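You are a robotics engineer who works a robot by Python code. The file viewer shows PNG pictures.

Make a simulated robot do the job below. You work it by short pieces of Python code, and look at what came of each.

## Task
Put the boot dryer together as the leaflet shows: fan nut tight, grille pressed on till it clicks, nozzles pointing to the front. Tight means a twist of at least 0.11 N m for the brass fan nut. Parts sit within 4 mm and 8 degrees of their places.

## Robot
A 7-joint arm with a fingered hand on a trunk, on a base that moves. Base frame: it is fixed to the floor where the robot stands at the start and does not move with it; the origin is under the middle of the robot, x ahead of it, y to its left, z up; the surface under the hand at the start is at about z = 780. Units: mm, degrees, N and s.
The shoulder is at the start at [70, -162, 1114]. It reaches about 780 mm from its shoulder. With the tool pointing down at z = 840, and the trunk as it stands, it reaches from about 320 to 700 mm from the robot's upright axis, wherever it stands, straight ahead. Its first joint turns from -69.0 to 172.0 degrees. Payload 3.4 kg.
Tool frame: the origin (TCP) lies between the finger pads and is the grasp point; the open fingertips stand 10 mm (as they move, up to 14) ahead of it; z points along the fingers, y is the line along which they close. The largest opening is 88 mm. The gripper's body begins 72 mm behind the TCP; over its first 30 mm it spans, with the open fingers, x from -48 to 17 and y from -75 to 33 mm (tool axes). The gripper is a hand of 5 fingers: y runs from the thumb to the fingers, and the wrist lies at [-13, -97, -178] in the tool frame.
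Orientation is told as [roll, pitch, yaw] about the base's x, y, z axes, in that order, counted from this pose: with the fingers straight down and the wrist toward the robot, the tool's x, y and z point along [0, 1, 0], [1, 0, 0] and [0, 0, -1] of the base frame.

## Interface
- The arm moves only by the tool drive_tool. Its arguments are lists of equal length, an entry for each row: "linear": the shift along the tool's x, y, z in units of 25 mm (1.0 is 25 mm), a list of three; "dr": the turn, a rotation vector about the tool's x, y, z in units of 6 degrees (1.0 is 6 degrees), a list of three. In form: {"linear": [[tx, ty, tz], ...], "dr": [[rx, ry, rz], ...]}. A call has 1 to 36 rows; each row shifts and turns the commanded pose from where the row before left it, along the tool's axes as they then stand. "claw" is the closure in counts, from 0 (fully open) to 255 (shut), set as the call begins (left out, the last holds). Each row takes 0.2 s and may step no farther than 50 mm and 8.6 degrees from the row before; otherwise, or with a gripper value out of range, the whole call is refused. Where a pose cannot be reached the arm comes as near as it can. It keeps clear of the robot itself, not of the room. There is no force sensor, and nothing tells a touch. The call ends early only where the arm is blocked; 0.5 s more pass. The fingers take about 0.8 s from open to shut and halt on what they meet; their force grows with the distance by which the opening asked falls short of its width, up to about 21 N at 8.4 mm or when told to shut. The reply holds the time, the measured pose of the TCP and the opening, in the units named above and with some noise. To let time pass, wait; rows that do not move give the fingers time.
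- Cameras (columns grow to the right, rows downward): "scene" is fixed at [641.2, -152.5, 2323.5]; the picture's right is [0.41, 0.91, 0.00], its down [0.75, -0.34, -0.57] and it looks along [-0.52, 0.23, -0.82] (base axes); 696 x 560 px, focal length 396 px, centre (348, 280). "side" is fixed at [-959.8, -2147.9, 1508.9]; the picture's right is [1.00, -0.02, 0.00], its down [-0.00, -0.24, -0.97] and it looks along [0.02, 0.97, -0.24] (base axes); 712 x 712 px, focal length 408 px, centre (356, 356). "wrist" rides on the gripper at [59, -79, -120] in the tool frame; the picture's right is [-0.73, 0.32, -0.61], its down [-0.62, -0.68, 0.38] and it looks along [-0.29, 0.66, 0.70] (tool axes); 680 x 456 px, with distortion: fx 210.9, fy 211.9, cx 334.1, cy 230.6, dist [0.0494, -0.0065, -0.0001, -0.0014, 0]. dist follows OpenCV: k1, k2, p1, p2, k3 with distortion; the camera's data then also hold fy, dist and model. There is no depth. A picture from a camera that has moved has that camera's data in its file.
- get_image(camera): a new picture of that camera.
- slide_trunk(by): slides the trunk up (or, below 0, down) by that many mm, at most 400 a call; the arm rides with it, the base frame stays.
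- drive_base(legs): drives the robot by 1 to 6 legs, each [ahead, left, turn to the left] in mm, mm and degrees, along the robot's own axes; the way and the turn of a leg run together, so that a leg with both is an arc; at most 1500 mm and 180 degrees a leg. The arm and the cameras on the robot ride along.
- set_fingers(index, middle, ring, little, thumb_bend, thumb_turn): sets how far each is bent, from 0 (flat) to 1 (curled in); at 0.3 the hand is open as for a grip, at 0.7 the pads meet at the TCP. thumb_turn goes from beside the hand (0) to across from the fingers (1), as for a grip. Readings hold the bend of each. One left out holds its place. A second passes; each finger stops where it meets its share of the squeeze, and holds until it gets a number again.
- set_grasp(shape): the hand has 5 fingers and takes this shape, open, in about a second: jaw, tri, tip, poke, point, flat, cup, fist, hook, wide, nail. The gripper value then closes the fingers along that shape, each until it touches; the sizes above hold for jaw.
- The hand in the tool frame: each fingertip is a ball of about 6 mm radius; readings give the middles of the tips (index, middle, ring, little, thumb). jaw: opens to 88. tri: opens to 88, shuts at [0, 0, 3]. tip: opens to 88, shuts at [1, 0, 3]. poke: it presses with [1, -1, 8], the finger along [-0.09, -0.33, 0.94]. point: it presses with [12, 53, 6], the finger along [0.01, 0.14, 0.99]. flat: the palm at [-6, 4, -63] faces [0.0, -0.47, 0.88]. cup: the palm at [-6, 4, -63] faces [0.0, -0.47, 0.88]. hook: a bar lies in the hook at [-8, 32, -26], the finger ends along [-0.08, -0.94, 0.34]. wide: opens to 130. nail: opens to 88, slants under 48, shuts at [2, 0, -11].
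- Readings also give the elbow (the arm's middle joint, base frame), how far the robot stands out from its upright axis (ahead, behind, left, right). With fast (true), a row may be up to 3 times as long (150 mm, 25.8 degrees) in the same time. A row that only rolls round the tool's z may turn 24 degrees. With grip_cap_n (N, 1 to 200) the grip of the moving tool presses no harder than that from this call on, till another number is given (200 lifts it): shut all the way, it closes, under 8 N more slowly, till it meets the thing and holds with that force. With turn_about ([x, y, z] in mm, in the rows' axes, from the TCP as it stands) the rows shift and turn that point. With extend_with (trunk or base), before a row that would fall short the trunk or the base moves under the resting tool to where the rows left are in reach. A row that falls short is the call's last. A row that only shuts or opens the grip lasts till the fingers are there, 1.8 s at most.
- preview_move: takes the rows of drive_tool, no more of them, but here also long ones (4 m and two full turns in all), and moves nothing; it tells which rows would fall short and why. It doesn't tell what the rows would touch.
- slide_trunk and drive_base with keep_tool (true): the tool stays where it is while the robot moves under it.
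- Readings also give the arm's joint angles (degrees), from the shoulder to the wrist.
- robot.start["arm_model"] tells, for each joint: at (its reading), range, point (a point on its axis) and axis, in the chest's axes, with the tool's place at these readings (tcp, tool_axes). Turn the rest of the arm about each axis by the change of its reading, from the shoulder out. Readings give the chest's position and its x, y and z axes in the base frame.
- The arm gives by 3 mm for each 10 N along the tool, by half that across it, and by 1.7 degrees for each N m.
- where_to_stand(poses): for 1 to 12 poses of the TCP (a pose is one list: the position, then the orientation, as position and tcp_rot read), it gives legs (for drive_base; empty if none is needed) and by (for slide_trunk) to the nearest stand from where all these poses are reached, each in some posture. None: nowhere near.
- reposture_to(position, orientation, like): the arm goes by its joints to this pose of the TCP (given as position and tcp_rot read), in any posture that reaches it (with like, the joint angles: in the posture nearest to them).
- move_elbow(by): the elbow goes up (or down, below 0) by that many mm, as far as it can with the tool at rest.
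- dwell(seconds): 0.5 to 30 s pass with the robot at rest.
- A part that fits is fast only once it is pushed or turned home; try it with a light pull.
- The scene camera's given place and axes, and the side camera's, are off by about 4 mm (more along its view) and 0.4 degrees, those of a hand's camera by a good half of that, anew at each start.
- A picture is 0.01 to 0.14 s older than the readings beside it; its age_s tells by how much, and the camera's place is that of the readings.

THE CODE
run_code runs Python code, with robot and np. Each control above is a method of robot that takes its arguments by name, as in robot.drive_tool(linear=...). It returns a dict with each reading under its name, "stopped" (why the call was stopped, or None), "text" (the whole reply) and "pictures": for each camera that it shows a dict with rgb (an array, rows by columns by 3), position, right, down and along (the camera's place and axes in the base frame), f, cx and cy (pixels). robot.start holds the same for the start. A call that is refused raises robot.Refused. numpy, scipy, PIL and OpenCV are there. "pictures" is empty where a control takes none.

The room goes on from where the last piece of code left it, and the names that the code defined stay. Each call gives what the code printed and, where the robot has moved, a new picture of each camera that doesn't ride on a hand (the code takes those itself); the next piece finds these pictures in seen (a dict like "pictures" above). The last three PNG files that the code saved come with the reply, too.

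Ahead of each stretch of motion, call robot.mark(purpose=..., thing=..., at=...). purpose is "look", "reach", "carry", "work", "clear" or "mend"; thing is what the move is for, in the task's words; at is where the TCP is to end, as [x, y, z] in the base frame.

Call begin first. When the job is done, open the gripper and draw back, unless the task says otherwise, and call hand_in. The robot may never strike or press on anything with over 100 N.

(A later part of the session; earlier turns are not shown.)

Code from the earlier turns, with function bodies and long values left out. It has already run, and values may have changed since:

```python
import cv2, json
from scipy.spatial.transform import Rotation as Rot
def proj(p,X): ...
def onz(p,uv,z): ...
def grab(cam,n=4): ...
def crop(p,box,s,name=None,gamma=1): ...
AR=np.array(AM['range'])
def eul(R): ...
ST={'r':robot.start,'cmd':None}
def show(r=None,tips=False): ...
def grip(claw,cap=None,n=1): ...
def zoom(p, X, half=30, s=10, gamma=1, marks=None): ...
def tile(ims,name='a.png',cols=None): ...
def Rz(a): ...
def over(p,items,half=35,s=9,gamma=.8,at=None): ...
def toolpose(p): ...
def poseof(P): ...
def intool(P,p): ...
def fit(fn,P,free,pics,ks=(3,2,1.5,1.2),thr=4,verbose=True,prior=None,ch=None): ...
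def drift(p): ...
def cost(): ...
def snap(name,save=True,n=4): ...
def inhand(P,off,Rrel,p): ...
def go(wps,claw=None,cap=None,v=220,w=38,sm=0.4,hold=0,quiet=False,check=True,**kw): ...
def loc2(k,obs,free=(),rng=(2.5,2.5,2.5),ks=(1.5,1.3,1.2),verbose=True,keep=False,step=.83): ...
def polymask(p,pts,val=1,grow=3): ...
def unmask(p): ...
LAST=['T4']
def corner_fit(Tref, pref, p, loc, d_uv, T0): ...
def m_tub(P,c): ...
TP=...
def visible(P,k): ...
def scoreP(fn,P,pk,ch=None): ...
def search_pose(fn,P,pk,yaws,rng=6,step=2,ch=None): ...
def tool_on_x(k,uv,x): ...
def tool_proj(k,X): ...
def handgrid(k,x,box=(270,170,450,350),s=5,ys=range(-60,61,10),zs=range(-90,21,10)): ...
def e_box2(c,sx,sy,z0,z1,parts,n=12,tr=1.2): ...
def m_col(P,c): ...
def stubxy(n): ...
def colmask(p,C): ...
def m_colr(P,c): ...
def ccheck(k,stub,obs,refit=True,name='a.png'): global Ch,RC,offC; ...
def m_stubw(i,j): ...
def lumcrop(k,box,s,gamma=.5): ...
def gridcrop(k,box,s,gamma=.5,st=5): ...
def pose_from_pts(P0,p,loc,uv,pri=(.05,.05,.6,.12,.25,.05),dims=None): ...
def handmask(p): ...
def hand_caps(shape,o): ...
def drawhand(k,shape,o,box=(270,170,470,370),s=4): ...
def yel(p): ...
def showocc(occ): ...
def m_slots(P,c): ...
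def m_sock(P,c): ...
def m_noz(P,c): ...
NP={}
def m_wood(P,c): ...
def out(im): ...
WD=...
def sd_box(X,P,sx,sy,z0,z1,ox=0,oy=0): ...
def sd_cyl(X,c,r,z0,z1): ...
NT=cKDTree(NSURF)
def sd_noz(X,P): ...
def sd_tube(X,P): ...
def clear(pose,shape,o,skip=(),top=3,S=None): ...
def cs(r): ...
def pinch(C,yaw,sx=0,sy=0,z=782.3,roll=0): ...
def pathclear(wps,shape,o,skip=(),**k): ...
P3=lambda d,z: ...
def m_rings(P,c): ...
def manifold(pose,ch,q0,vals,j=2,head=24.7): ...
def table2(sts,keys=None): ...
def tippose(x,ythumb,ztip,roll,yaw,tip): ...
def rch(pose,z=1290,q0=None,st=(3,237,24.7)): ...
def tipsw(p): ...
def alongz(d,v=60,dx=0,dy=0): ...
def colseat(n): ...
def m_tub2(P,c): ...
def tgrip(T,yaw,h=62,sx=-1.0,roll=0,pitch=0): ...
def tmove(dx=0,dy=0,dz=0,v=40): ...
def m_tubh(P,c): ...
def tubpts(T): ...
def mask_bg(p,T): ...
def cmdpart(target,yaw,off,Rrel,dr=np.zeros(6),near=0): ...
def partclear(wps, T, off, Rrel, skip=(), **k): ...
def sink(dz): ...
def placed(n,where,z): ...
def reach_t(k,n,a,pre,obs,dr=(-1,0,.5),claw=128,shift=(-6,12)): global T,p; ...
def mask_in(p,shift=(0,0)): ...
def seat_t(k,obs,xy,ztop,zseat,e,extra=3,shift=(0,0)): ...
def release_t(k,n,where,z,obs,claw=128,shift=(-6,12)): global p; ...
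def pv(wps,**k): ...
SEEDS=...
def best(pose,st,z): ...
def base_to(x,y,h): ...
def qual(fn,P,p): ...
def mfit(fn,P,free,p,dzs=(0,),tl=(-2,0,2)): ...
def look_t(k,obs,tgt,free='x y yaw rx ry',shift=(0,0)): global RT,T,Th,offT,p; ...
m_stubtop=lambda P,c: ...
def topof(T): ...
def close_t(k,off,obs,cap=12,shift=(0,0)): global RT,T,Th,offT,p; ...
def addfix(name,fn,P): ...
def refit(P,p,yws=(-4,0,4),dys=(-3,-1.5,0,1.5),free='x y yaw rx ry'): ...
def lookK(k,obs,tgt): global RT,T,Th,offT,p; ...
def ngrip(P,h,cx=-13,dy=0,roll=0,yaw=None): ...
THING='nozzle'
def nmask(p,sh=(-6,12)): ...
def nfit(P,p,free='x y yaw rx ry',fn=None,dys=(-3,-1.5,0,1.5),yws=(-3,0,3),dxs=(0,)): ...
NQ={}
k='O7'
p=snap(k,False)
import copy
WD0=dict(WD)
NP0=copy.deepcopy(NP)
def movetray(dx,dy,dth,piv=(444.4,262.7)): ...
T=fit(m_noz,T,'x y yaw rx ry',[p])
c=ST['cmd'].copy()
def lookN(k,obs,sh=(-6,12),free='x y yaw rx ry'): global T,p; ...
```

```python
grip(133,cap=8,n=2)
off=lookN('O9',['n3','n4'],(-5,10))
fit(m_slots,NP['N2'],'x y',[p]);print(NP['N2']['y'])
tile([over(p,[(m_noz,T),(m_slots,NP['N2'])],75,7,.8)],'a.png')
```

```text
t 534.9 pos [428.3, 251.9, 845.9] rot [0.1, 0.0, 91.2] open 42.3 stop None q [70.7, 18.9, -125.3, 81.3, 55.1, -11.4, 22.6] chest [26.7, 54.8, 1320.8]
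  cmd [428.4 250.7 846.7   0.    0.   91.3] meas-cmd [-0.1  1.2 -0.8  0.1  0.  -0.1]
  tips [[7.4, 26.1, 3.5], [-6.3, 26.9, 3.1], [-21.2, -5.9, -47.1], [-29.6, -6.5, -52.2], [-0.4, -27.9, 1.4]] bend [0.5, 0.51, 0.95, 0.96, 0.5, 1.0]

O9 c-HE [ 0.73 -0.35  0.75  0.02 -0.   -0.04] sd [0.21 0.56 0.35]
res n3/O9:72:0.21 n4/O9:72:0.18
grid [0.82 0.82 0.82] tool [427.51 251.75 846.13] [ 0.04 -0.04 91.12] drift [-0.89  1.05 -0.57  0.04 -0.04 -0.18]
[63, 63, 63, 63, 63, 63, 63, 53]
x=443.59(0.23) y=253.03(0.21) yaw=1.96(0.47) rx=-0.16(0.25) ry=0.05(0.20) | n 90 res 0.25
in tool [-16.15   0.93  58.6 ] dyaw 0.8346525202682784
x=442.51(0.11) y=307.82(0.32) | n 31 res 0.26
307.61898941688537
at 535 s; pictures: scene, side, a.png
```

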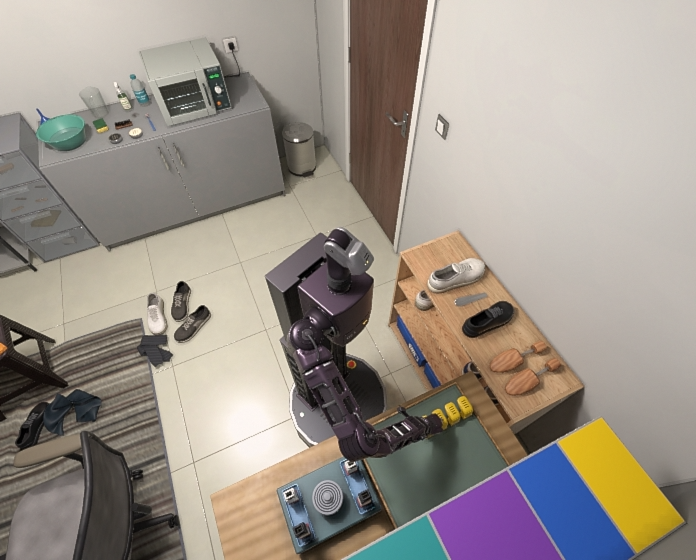

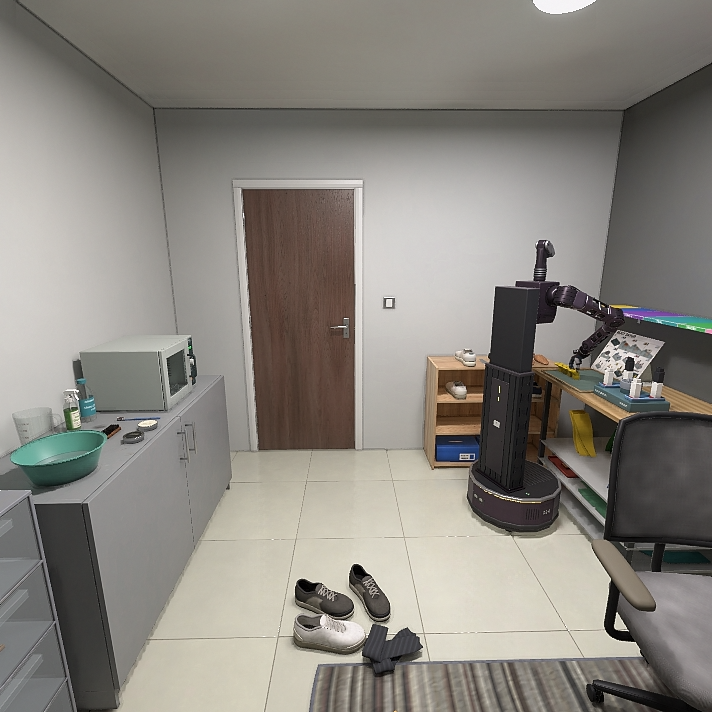

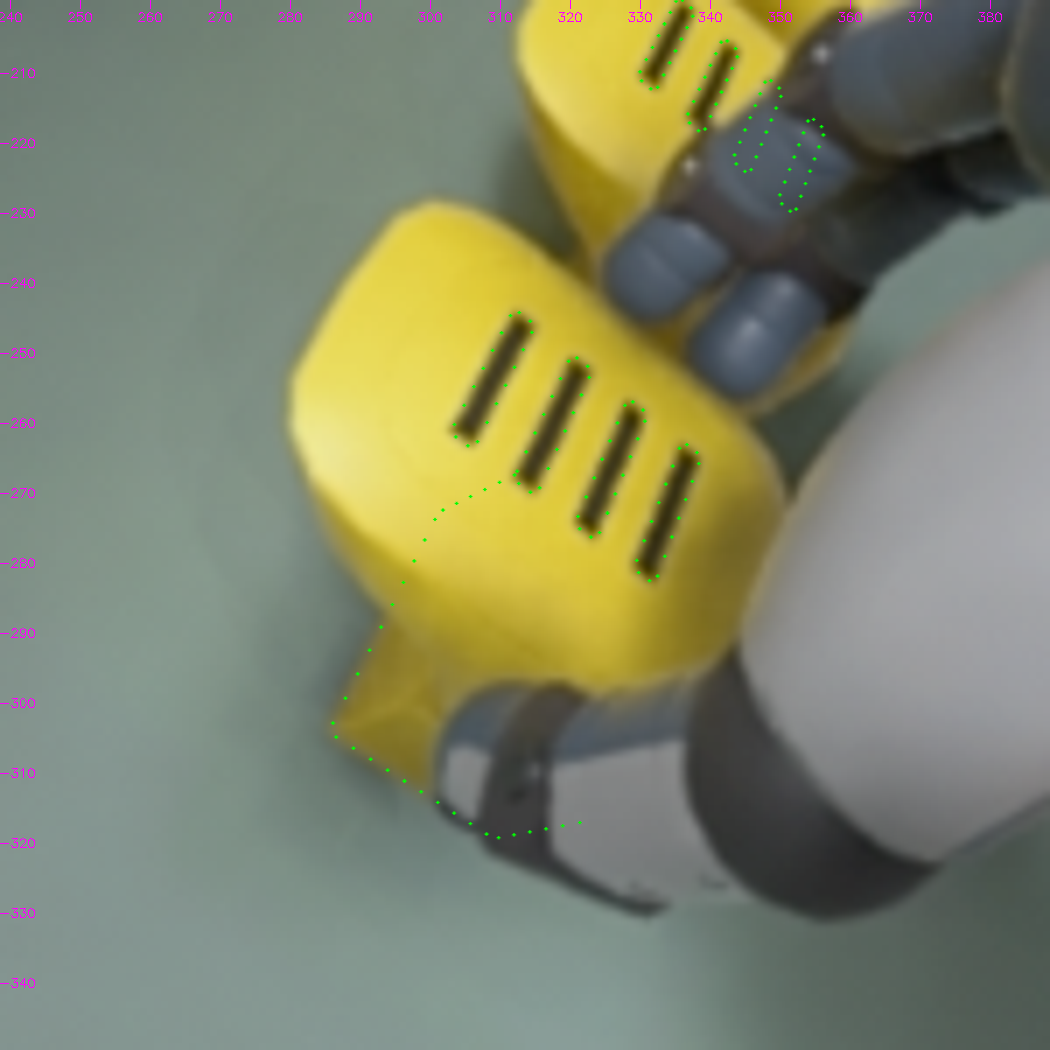

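```python
sink(8);show(tips=True)
off=lookN('O10',['n3','n4'],(-5,10))
fit(m_slots,NP['N2'],'x y',[p]);print(NP['N2']['y'])
tile([over(p,[(m_noz,T),(m_slots,NP['N2'])],75,7,.8)],'a.png')
```

```text
t 535.7 pos [427.4, 250.0, 841.4] rot [0.0, -0.6, 91.3] open 42.3 stop None q [70.9, 19.0, -125.7, 81.5, 53.2, -10.7, 24.5] chest [26.4, 54.8, 1315.3]
  cmd [428.4 250.7 838.7   0.    0.   91.3] meas-cmd [-1.  -0.7  2.7  0.  -0.6  0. ]
t 535.7 pos [427.4, 250.0, 841.4] rot [0.0, -0.6, 91.3] open 42.3 stop None q [70.9, 19.0, -125.7, 81.5, 53.2, -10.7, 24.5] chest [26.4, 54.8, 1315.3]
  cmd [428.4 250.7 838.7   0.    0.   91.3] meas-cmd [-1.  -0.7  2.7  0.  -0.6  0. ]
  tips [[7.4, 26.1, 3.5], [-7.6, 26.4, 3.0], [-21.2, -5.9, -47.1], [-29.6, -6.5, -52.2], [-0.4, -27.9, 1.4]] bend [0.51, 0.52, 0.95, 0.96, 0.5, 1.0]

O10 c-HE [-0.32 -0.1   0.12  0.01  0.   -0.  ] sd [0.21 0.57 0.34]
res n3/O10:72:0.15 n4/O10:72:0.16
grid [-0.01  1.65 -0.84] tool [427.65 250.61 841.7 ] [-0.04 -0.66 91.21] drift [-0.75 -0.09  3.   -0.04 -0.66 -0.09]
[67, 67, 67, 67, 67, 53, 50, 50]
x=443.65(0.21) y=251.25(0.20) yaw=1.92(0.43) rx=-0.11(0.23) ry=0.17(0.18) | n 89 res 0.24
in tool [-15.97  -0.32  54.19] dyaw 0.7121185465200597
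x=442.00(0.10) y=307.32(0.28) | n 31 res 0.25
307.61898941688537
at 536 s; pictures: scene, side, a.png
```

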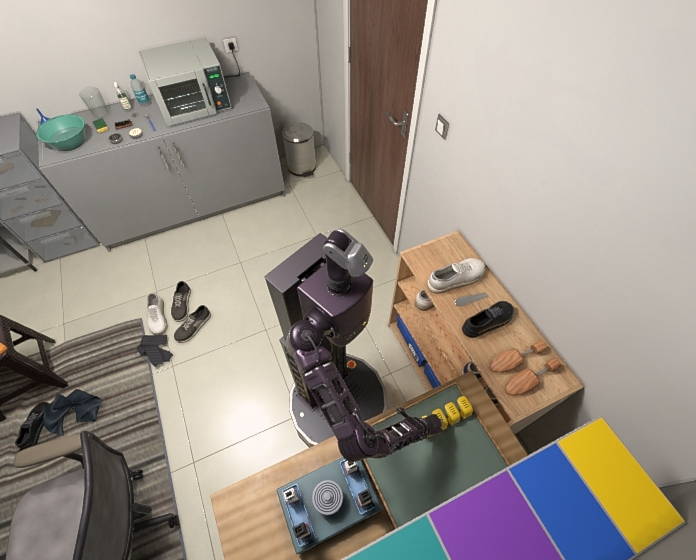

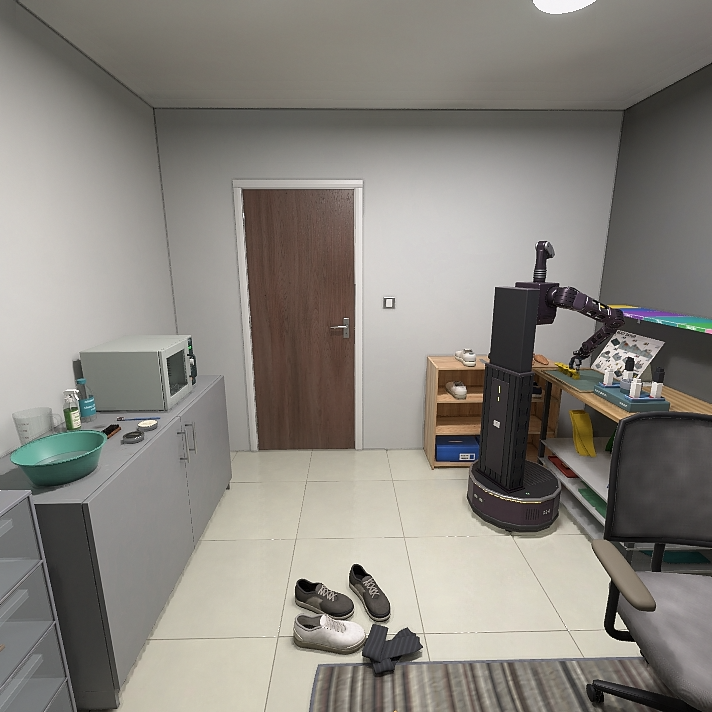

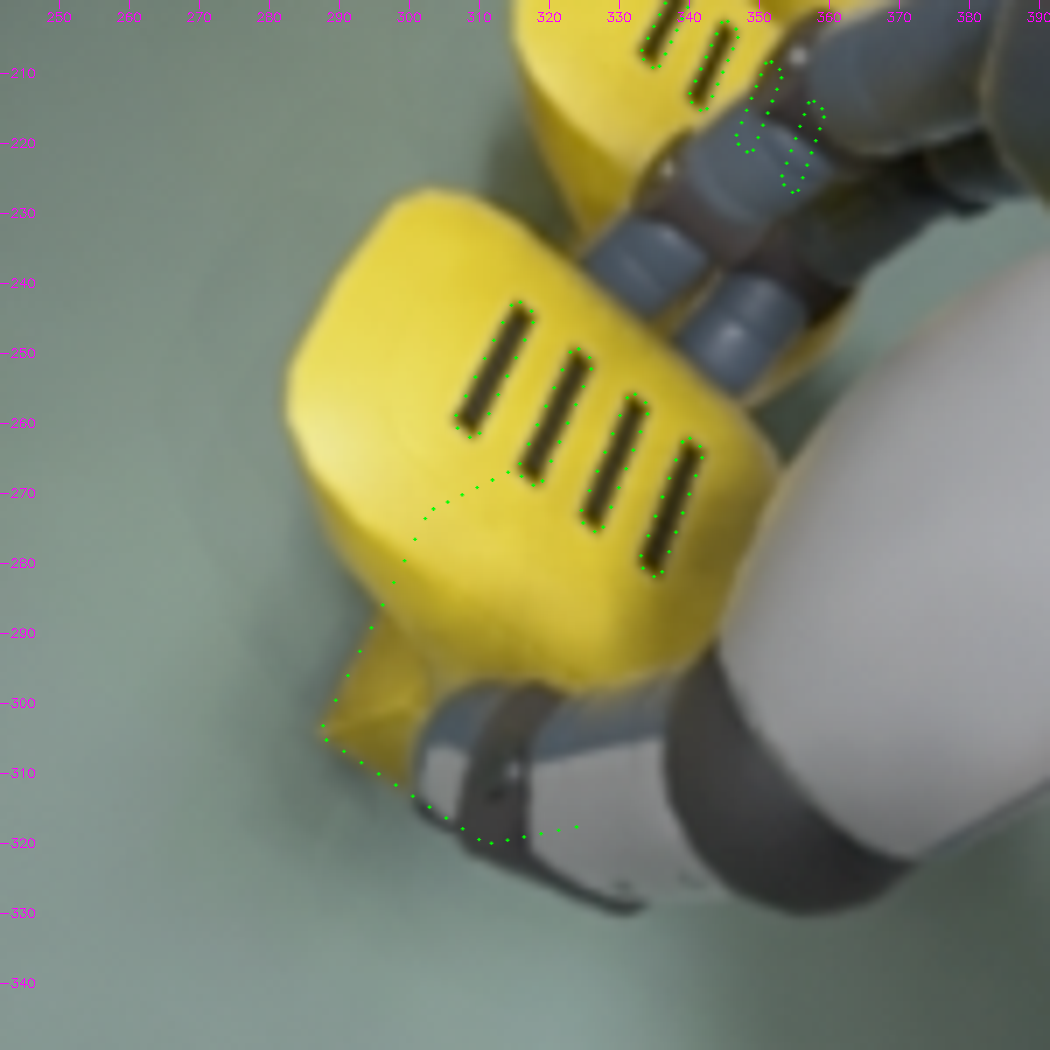

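```python
grip(255,cap=10,n=4)
off=lookN('O11',['n2','n3','n4'],(-3,6))
Th=dict(T);offT,RT=intool(T,p)
tile([over(p,[(m_noz,T),(m_slots,NP['N2'])],75,7,.8)],'a.png')
```

```text
t 537.3 pos [427.5, 250.4, 841.1] rot [0.0, -0.6, 91.3] open 35.5 stop None q [70.9, 19.0, -125.7, 81.4, 53.2, -10.7, 24.6] chest [25.7, 53.9, 1314.1]
  cmd [428.4 250.7 838.7   0.    0.   91.3] meas-cmd [-0.9 -0.3  2.4  0.  -0.6  0. ]
  tips [[6.3, 22.8, 2.9], [-7.5, 22.4, 3.6], [-21.4, -5.9, -52.2], [-30.2, -7.6, -57.0], [-0.2, -24.3, 1.8]] bend [0.54, 0.54, 1.0, 1.0, 0.54, 1.0]

O11 c-HE [-0.46  0.27  0.1   0.04  0.   -0.05] sd [0.19 0.51 0.34]
res n2/O11:29:0.80 n3/O11:72:0.15 n4/O11:72:0.19
grid [-0.84 -2.5   1.65] tool [427.71 251.33 841.53] [-0.01 -0.6  91.25] drift [-0.69  0.63  2.83 -0.01 -0.6  -0.05]
[74, 74, 74, 74, 74, 74, 74, 74]
x=444.21(0.17) y=251.94(0.11) yaw=2.19(0.32) rx=0.78(0.18) ry=-0.32(0.14) | n 97 res 0.21
in tool [-16.5   -0.31  54.02] dyaw 0.9422256819992896
at 537 s; pictures: scene, side, a.png
```

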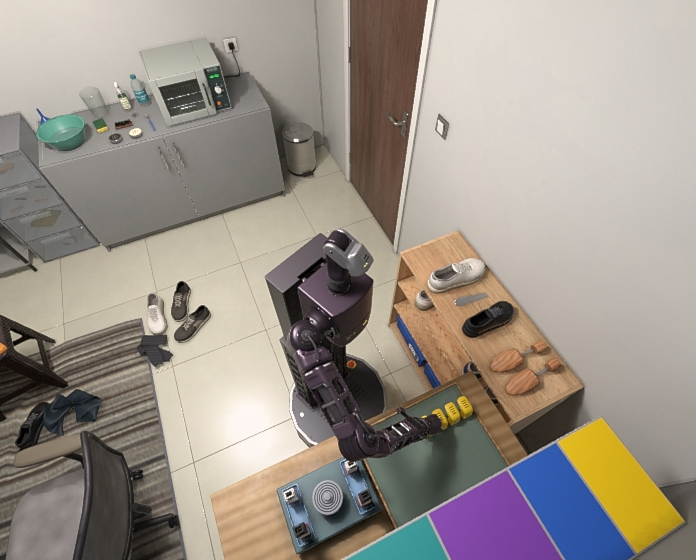

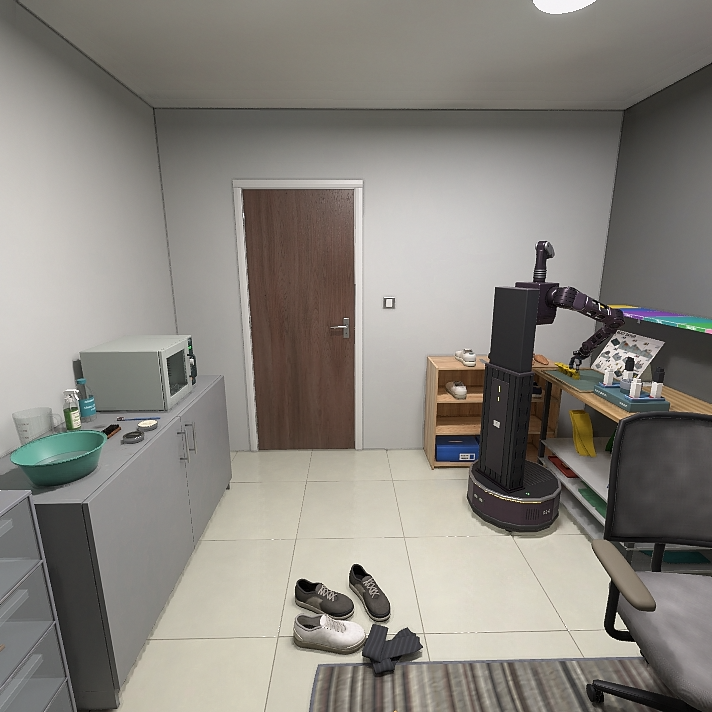

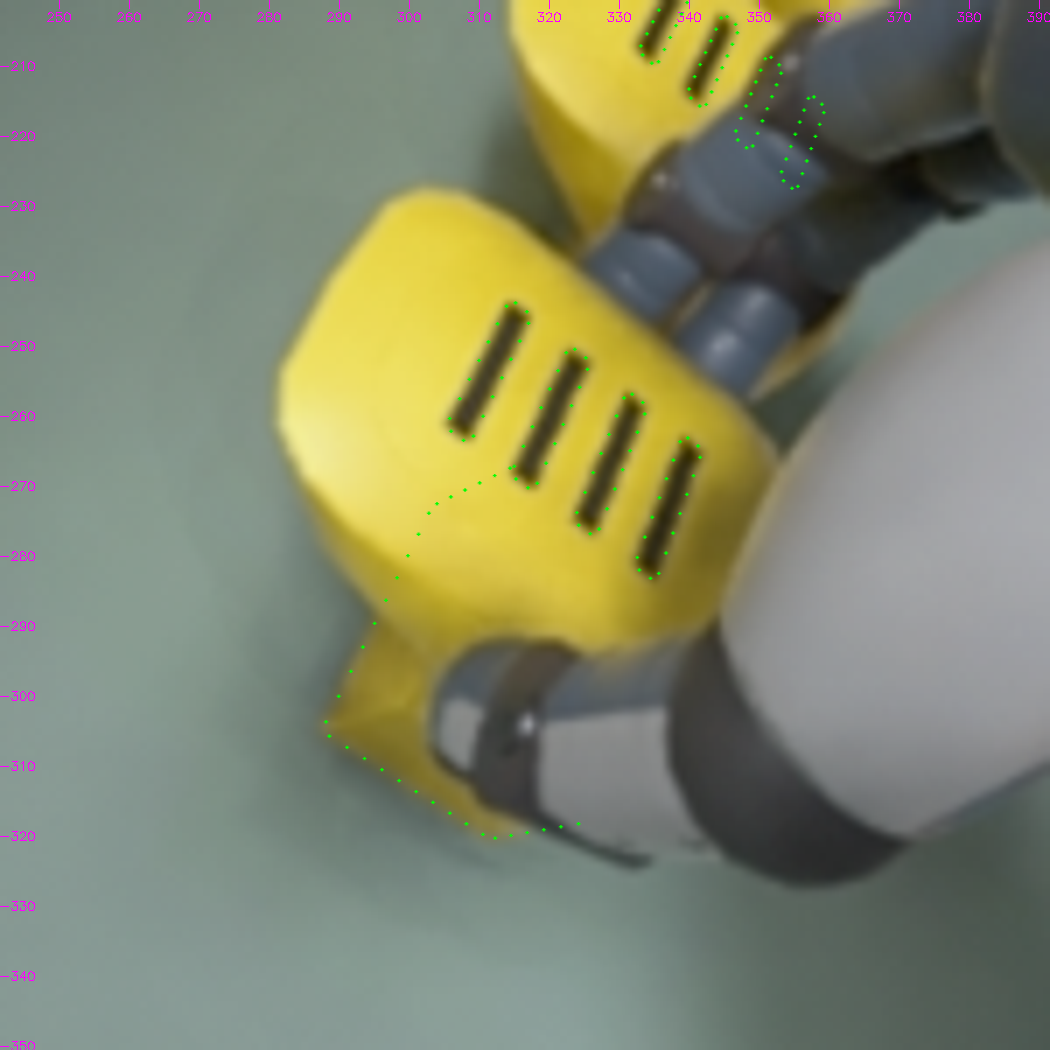

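```python
robot.mark(purpose='carry',thing=THING,at=[424.0,-269.7,978.0])
sink(-14);show(tips=True)
def lookH(k,obs,tgt=None,free='x y z yaw rx ry',sh=(-3,6)):
    global p,T,Th,offT,RT
    p=snap(k,False)
    if ST['r']['opening']<20: raise RuntimeError('EMPTY')
    T=inhand(Th,offT,RT,p)
    t,R=poseof(T);unmask(p);polymask(p,proj(p,t+NT.data[::7]@R.T),1,1)
    if obs: loc2(k,obs)
    T=inhand(Th,offT,RT,p);nmask(p,sh);T=nfit(T,p,free,dys=(-1.5,0,1.5),yws=(-1.5,0,1.5))
    o,RT=intool(T,p);print('off',o,'chg',o-offT);offT=o;Th=dict(T);LAST[0]=k
    if tgt is not None:
        e=poseof(T)[0]-np.array(tgt);print('ERR',e,'yaw %.2f rx %.2f ry %.2f'%(T['yaw'],T['rx'],T['ry']));return e
lookH('O12',['n3','n4'])
tile([over(p,[(m_noz,T),(m_slots,NP['N2'])],75,7,.8)],'a.png')
```

```text
t 538.1 pos [428.2, 251.7, 852.2] rot [0.1, 0.0, 91.1] open 35.3 stop None q [71.5, 18.7, -126.4, 81.7, 53.3, -10.8, 25.3] chest [26.9, 54.9, 1326.2]
  cmd [428.4 250.7 852.7   0.    0.   91.3] meas-cmd [-0.2  1.  -0.5  0.1  0.  -0.2]
t 538.1 pos [428.2, 251.7, 852.2] rot [0.1, 0.0, 91.1] open 35.3 stop None q [71.5, 18.7, -126.4, 81.7, 53.3, -10.8, 25.3] chest [26.9, 54.9, 1326.2]
  cmd [428.4 250.7 852.7   0.    0.   91.3] meas-cmd [-0.2  1.  -0.5  0.1  0.  -0.2]
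  tips [[6.3, 22.8, 2.9], [-7.5, 22.4, 3.6], [-21.0, -6.0, -55.5], [-30.6, -4.2, -59.3], [-0.2, -24.3, 1.8]] bend [0.54, 0.54, 1.0, 1.0, 0.55, 1.0]
O12 c-HE [ 0.9  -0.33  0.82  0.02  0.   -0.04] sd [0.21 0.56 0.36]
res n3/O12:72:0.19 n4/O12:72:0.18
grid [ 0.82 -0.84  1.65] tool [426.93 251.17 852.01] [ 0.08 -0.1  91.1 ] drift [-1.47  0.47 -0.69  0.08 -0.1  -0.2 ]
[75, 75, 75, 75, 75, 75, 75, 60]
x=443.85(0.21) y=251.83(0.18) z=797.12(0.41) yaw=2.13(0.27) rx=0.70(0.19) ry=-0.51(0.13) | n 99 res 0.18
off [-17.02   0.25  54.87] chg [-0.52  0.56  0.85]
at 538 s; pictures: scene, side, a.png
```

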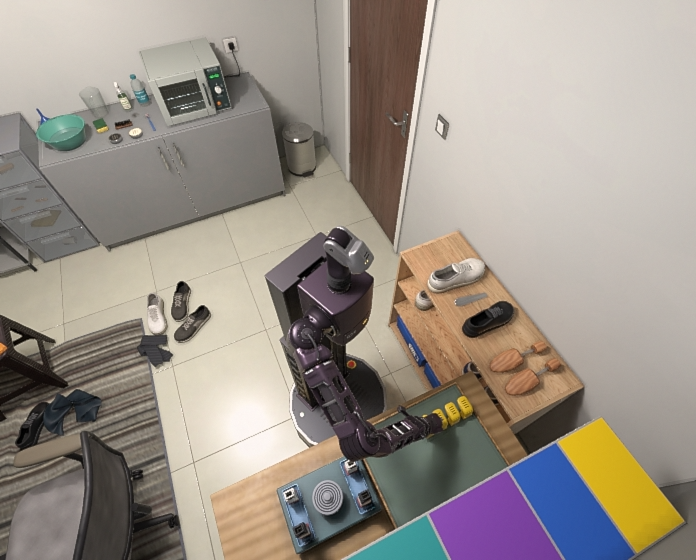

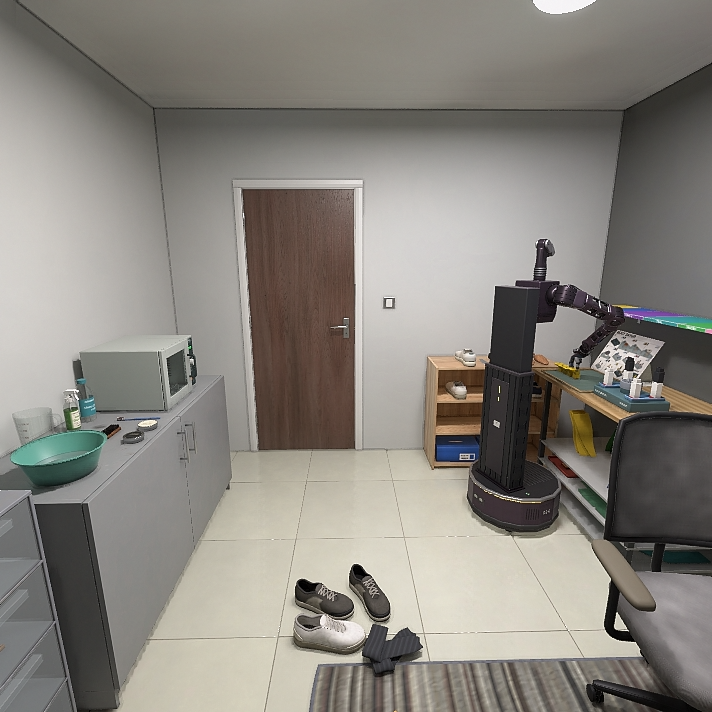

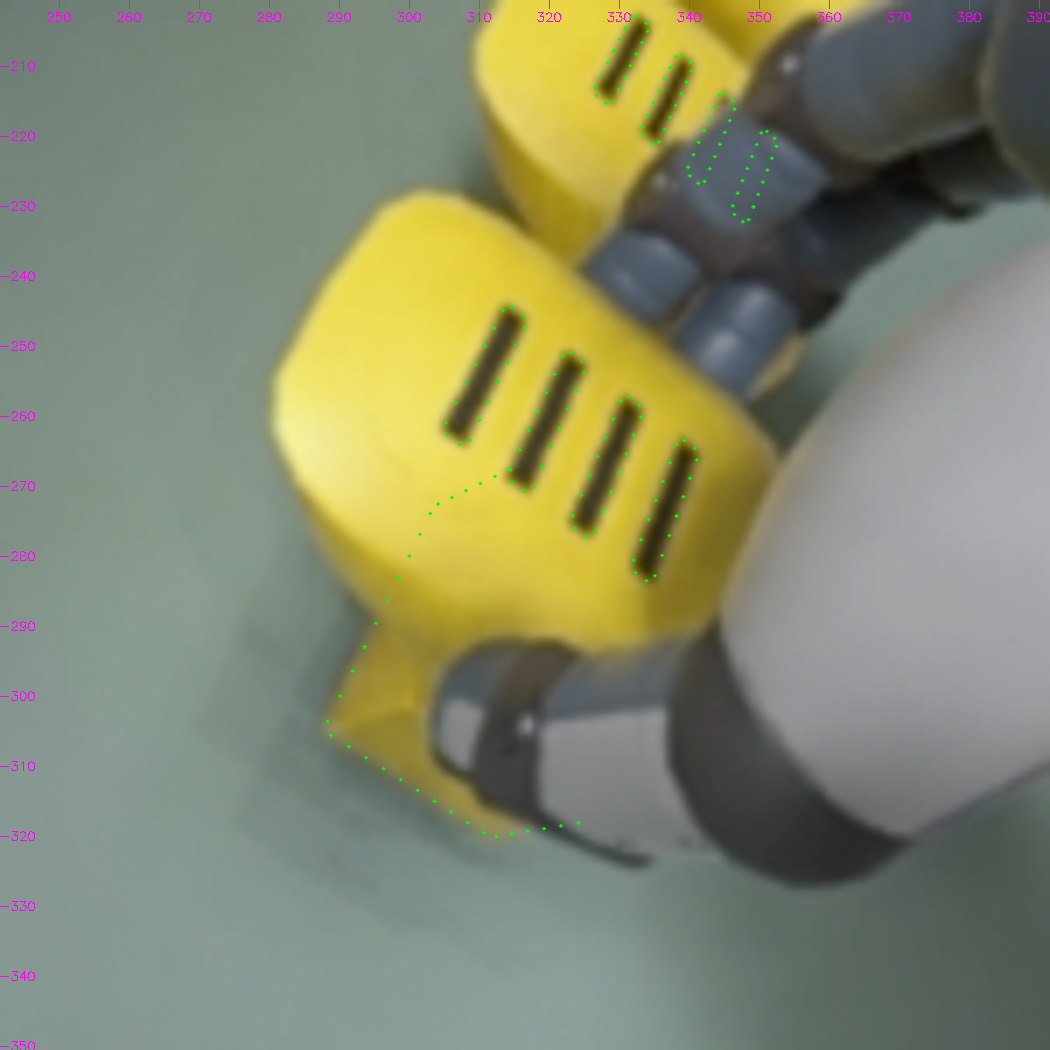

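```python
offT[2]=54.6
topFR=topof(TP['W2']);print(TP['W2'],topFR,stubxy('FR'))
h=cmdpart([*topFR[:2],topFR[2]+7],0,offT,RT,np.array([-1,0,0,0,0,-.15]),near=90);print(h)
c=ST['cmd'].copy()
wps=[(*(c+[0,0,22,0,0,0]),45),(427,235,925,0,0,91,130),(420,110,1015,0,0,90,170),(418,-60,1028,0,0,90,170),(*(h+[-3,50,22,0,0,0]),170),(*(h+[0,0,12,0,0,0]),110),(*h,45)]
print(pv(wps))
Tn={**T,'hull':NT.data[::9]}
partclear(wps,{k_:v for k_,v in Tn.items()},offT,RT,skip=('N1',));pathclear(wps,'tri',36,skip=('N1',))
```

```text
{'z': 850.0, 'sx': 27.1, 'sy': 33.0, 'h': 73.5, 'tx': 19.8, 'ty': 25.7, 'H': 91.09928273547929, 'ix': 14.1, 'iy': 20.3, 'x': 439.9, 'y': -269.7, 'yaw': 0, 'rx': 0, 'ry': 0} [ 439.9 -269.7  941.1] [ 440.24 -269.75]
[ 424.48 -269.09 1002.88    0.61    0.59   89.12]
every row is in reach
  part: W2 8.0 @[ 424. -269. 1003.] | N2 16.7 @[428. 251. 853.] | W1 30.3 @[ 418.  -30. 1026.] | grille 69.2 @[ 421. -178. 1026.]
  N2 8.8 hand@[ 6. 24.  3.] pose [428. 251. 853.   0.   0.  91.]
  W2 53.6 hand@[-9. 24.  3.] pose [ 424. -269. 1003.    1.    1.   89.]
  W1 75.4 hand@[  0. -24.   2.] pose [ 419.  -13. 1024.    0.    0.   90.]
at 538 s; pictures: scene, side
```

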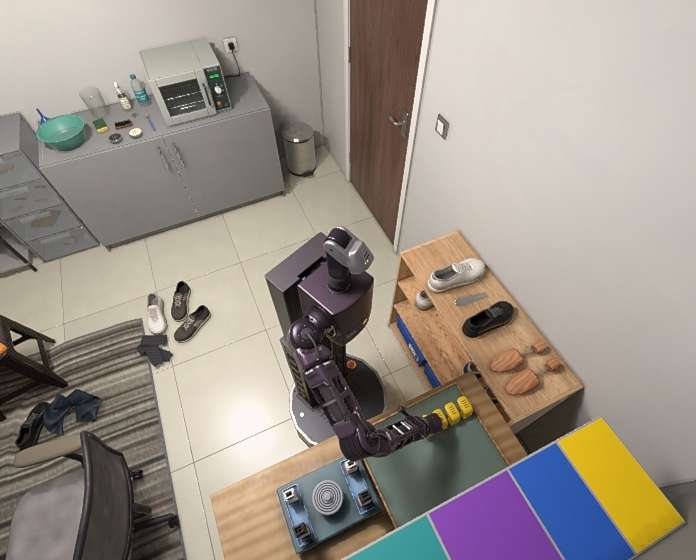

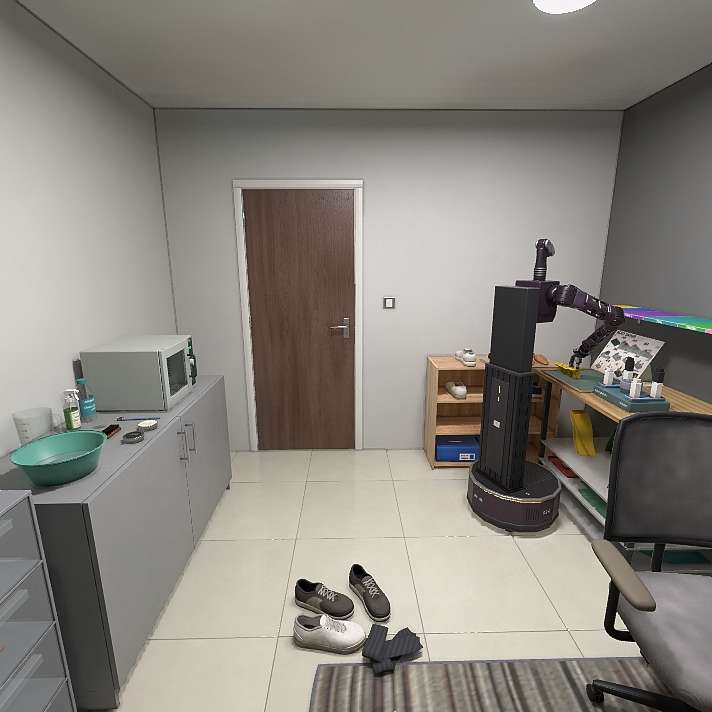

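```python
go(wps,quiet=True);show(tips=True)
e=lookH('O13',['grR','w2s','w1s'],topFR)
crop(p,(0,0,680,456),2,'w.png',.85)
tile([over(p,[(m_noz,T),(m_tubh,TP['W2'])],75,7,.8,at=[305,280])],'a.png')
```

```text
t 544.4 pos [423.5, -268.4, 1002.5] rot [0.6, 0.6, 89.5] open 0.1 stop None q [96.0, 107.3, -123.1, 93.4, 127.2, -62.8, -98.8] chest [27.1, 52.7, 1327.0]
  cmd [ 424.48 -269.09 1002.88    0.61    0.59   89.12] meas-cmd [-0.98  0.69 -0.38 -0.01  0.01  0.38]
  tips [[7.8, 2.2, 3.4], [-8.6, 1.0, 2.1], [-20.6, -4.2, -55.3], [-31.3, -3.5, -60.5], [-1.3, -1.4, 1.2]] bend [0.7, 0.72, 1.0, 1.0, 0.7, 1.0]
Traceback (most recent call last):
  File "code288", line 2, in <module>
    e=lookH('O13',['grR','w2s','w1s'],topFR)
  File "code286", line 6, in lookH
    if ST['r']['opening']<20: raise RuntimeError('EMPTY')
                              ^^^^^^^^^^^^^^^^^^^^^^^^^^^
RuntimeError: EMPTY
at 544 s; pictures: scene, side
```

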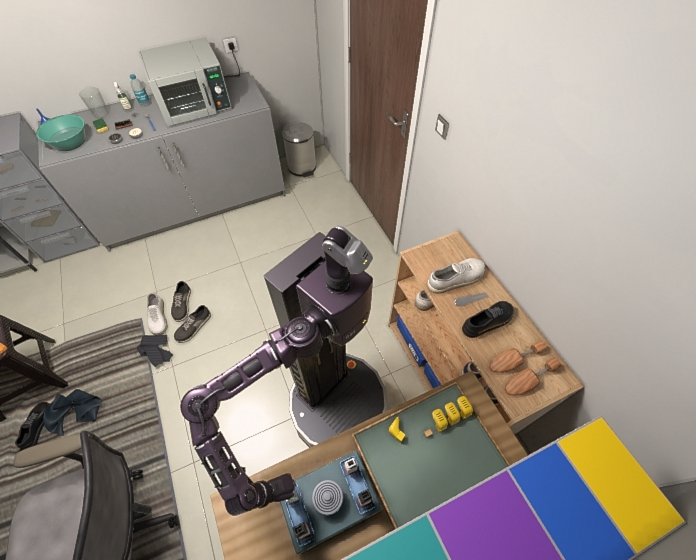

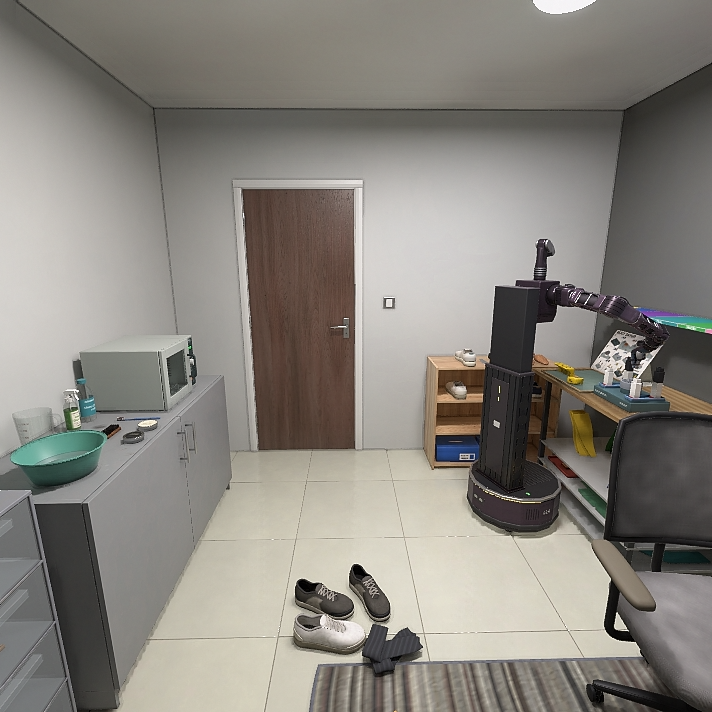

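```python
sc3=grab('scene',8);s3=grab('side',8)
tile([zoom(sc3,[412,430],32,14,.8,[]),zoom(s3,[572,376],22,20,.8,[])],'a.png')
crop(p,(0,0,680,456),2,'w.png',.85)
```

```text
at 544 s; pictures: a.png, w.png
```

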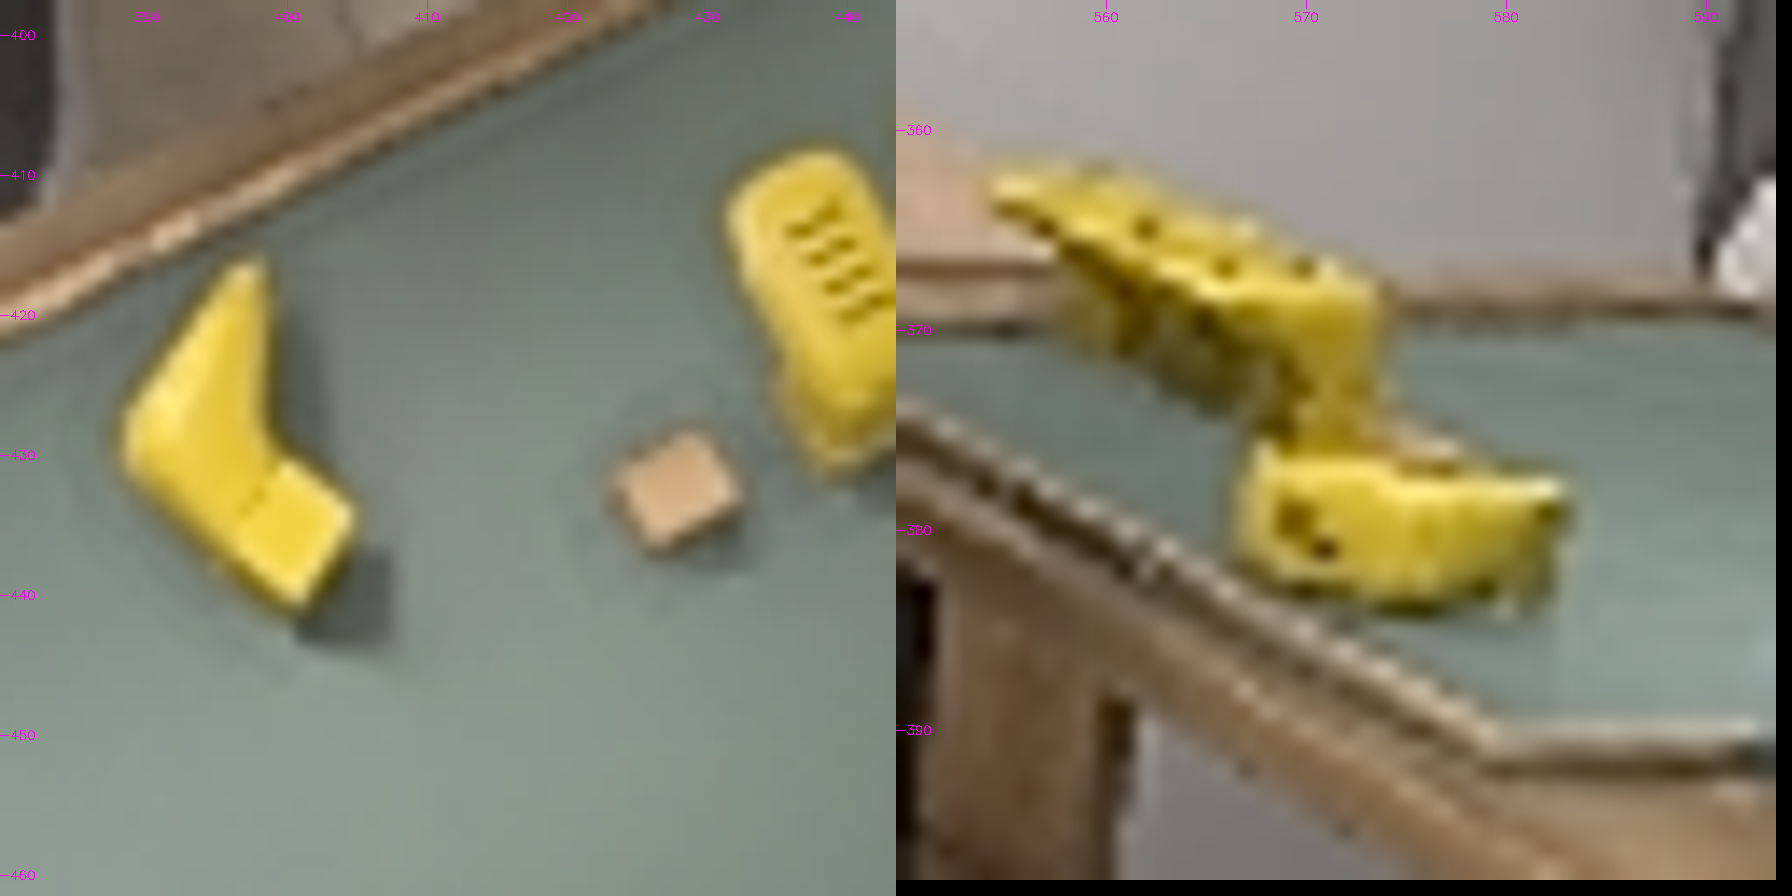

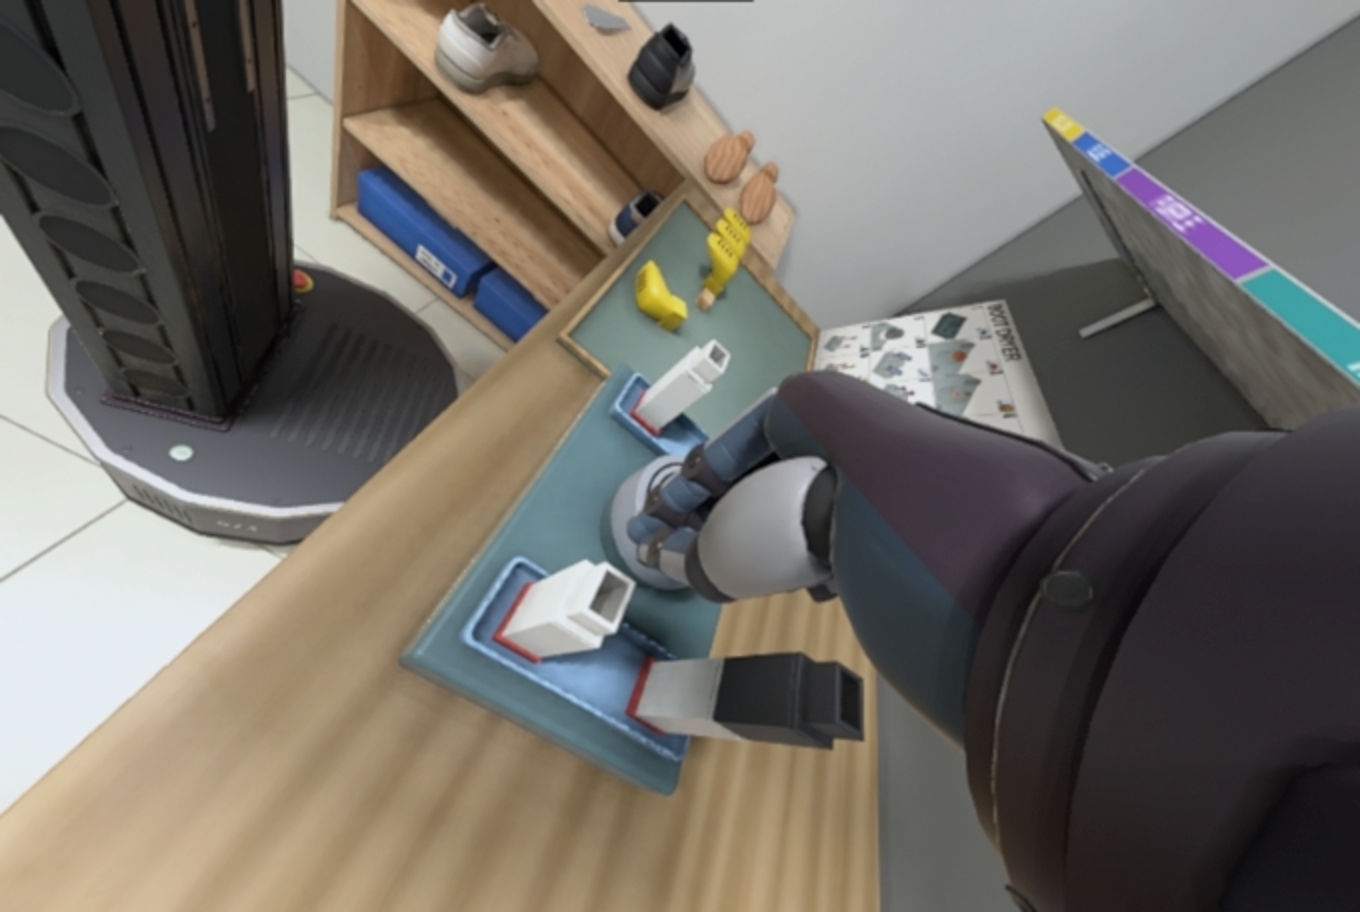

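```python
print(SEEDS,AR)
unmask(p);loc2('O13',['w2s','w1s','w3s','k1s'])
```

```text
[array([  70.,   45., -100.,  100.,   35.,  -55.,   75.]), [20, 100, -66, 90, -23, 51, 63], [50, 90, -120, 100, -23, -33, 134], [45, 36, -35, 35, -91, 61, 100], [100, 95, -140, 55, 120, -40, -50], [5, 51, -36, 121, -126, 54, 161]] [[ -66.  170.]
 [ -23.  147.]
 [-147.  147.]
 [   2.  144.]
 [-164.  164.]
 [ -81.   81.]
 [-172.  172.]]

O13 c-HE [ 0.89 -0.32  1.15 -0.08  0.02  0.19] sd [0.15 0.11 0.17]
res w2s/O13:150:0.27 w1s/O13:155:0.52 w3s/O13:94:0.38 k1s/O13:127:0.54
grid [-0.01 -0.01  2.48] tool [ 422.87 -268.55 1001.77] [ 0.58  0.49 89.17] drift [-1.6   0.54 -1.1  -0.04 -0.1   0.05]
at 544 s; pictures: none, as the robot has not moved
```

```python
from scipy.optimize import minimize
from scipy.ndimage import map_coordinates
HP=NT.data.copy()
def yel(rgb):
    a=rgb.astype(float);return np.clip(((a[...,0]+a[...,1])/2-a[...,2])/(a[...,0]+a[...,1]+30)*2*1.0,0,1)
def silprep(q,uv,half,s=4,lo=.25,hi=.6):
    u0,v0=int(uv[0]-half),int(uv[1]-half);y=np.clip((yel(q['rgb'][v0:v0+2*half,u0:u0+2*half])-lo)/(hi-lo),0,1)
    return dict(q=q,u0=u0,v0=v0,half=half,s=s,y=cv2.resize(y,None,fx=s,fy=s,interpolation=cv2.INTER_LINEAR),d=np.zeros(2))
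# convex pieces of the hull
pieces=[HP[HP[:,2]<=21]]+[HP[(HP[:,2]>=a)&(HP[:,2]<=b)] for a,b in((21,30),(30,40),(40,60))]
from scipy.spatial import ConvexHull
pieces[0]=np.array([[i*13.4,j*16.4,k_] for i in(-1,1) for j in(-1,1) for k_ in(0,20.7)])
pieces=[P_[ConvexHull(P_).vertices] for P_ in pieces]
def silrender(S,t,R):
    m=np.zeros(S['y'].shape,np.uint8)
    for P_ in pieces:
        uv=(proj(S['q'],t+P_@R.T)+S['d']-[S['u0'],S['v0']]+.5)*S['s']-.5
        cv2.fillConvexPoly(m,cv2.convexHull((uv*16).round().astype(np.int32)),255,cv2.LINE_AA,4)
    return cv2.GaussianBlur(m/255.,(0,0),S['s']*.5)
def silcost(SS,t,R): return sum((((silrender(S,t,R)-S['y'])**2)*S.get('w',1)).sum()/S['s']**2 for S in SS)
def silshow(S,t,R,z=3):
    q=S['q'];im=cv2.resize(q['rgb'][S['v0']:S['v0']+2*S['half'],S['u0']:S['u0']+2*S['half']].astype(np.uint8),None,fx=S['s']*z,fy=S['s']*z,interpolation=cv2.INTER_CUBIC)
    m=cv2.resize(silrender(S,t,R),None,fx=z,fy=z)>.5
    cs_,_=cv2.findContours(m.astype(np.uint8),cv2.RETR_EXTERNAL,cv2.CHAIN_APPROX_NONE);im=np.ascontiguousarray(im);cv2.drawContours(im,cs_,-1,(255,0,255),1);return im
# local offset of the scene camera from N4 and N3
S4=silprep(sc3,[458,410],22)
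def c_(d):
    S4['d']=d;m=np.max([silrender(S4,*poseof(NP[n])) for n in('N2','N3','N4')],0);return ((m-S4['y'])**2).sum()
r_=minimize(c_,[1.3,-6.7],method='Nelder-Mead',options=dict(initial_simplex=[[1.3,-6.7],[2.3,-6.7],[1.3,-5.7]]));dsc=r_.x;print(dsc)
Ss=silprep(sc3,[397,429],18);Ss['d']=dsc
Sw=silprep(p,[328,148],21);Sw['w']=np.ones_like(Sw['y'])
def Rlie(a,t1=0,t2=0):
    zn=np.array([np.cos(np.radians(a)),np.sin(np.radians(a)),0]);yn=np.array([0,0,1.]);R=np.c_[np.cross(yn,zn),yn,zn];return R@Rot.from_euler('xz',[t1,t2],degrees=True).as_matrix()
def unpack(x):
    R=Rlie(x[2],x[3],x[4]);z=787.52-(np.vstack(pieces)@R.T)[:,2].min()-.3;return np.array([x[0],x[1],z]),R
x0=np.r_[onz(sc3,np.array([402.5,438])-dsc,820)[:2],-155,0,0];print(x0)
f=lambda x:silcost([Ss,Sw],*unpack(x))
r_=minimize(f,x0,method='Nelder-Mead',options=dict(initial_simplex=np.vstack([x0,x0+np.diag([4,4,5,5,5])]),maxfev=600));xl=r_.x;print(xl,r_.fun,unpack(xl))
tile([silshow(S,*unpack(xl),5) for S in(Ss,Sw)],'a.png')
```

```text
[ 1.48 -7.14]
[ 426.42  152.89 -155.      0.      0.  ]
[ 422.65  156.02 -151.37   -6.69    0.68] 31.923200467129476 (array([422.65, 156.02, 803.67]), array([[ 0.48,  0.1 , -0.87],
       [-0.88,  0.07, -0.47],
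       [ 0.01,  0.99,  0.12]]))
at 544 s; pictures: a.png
```

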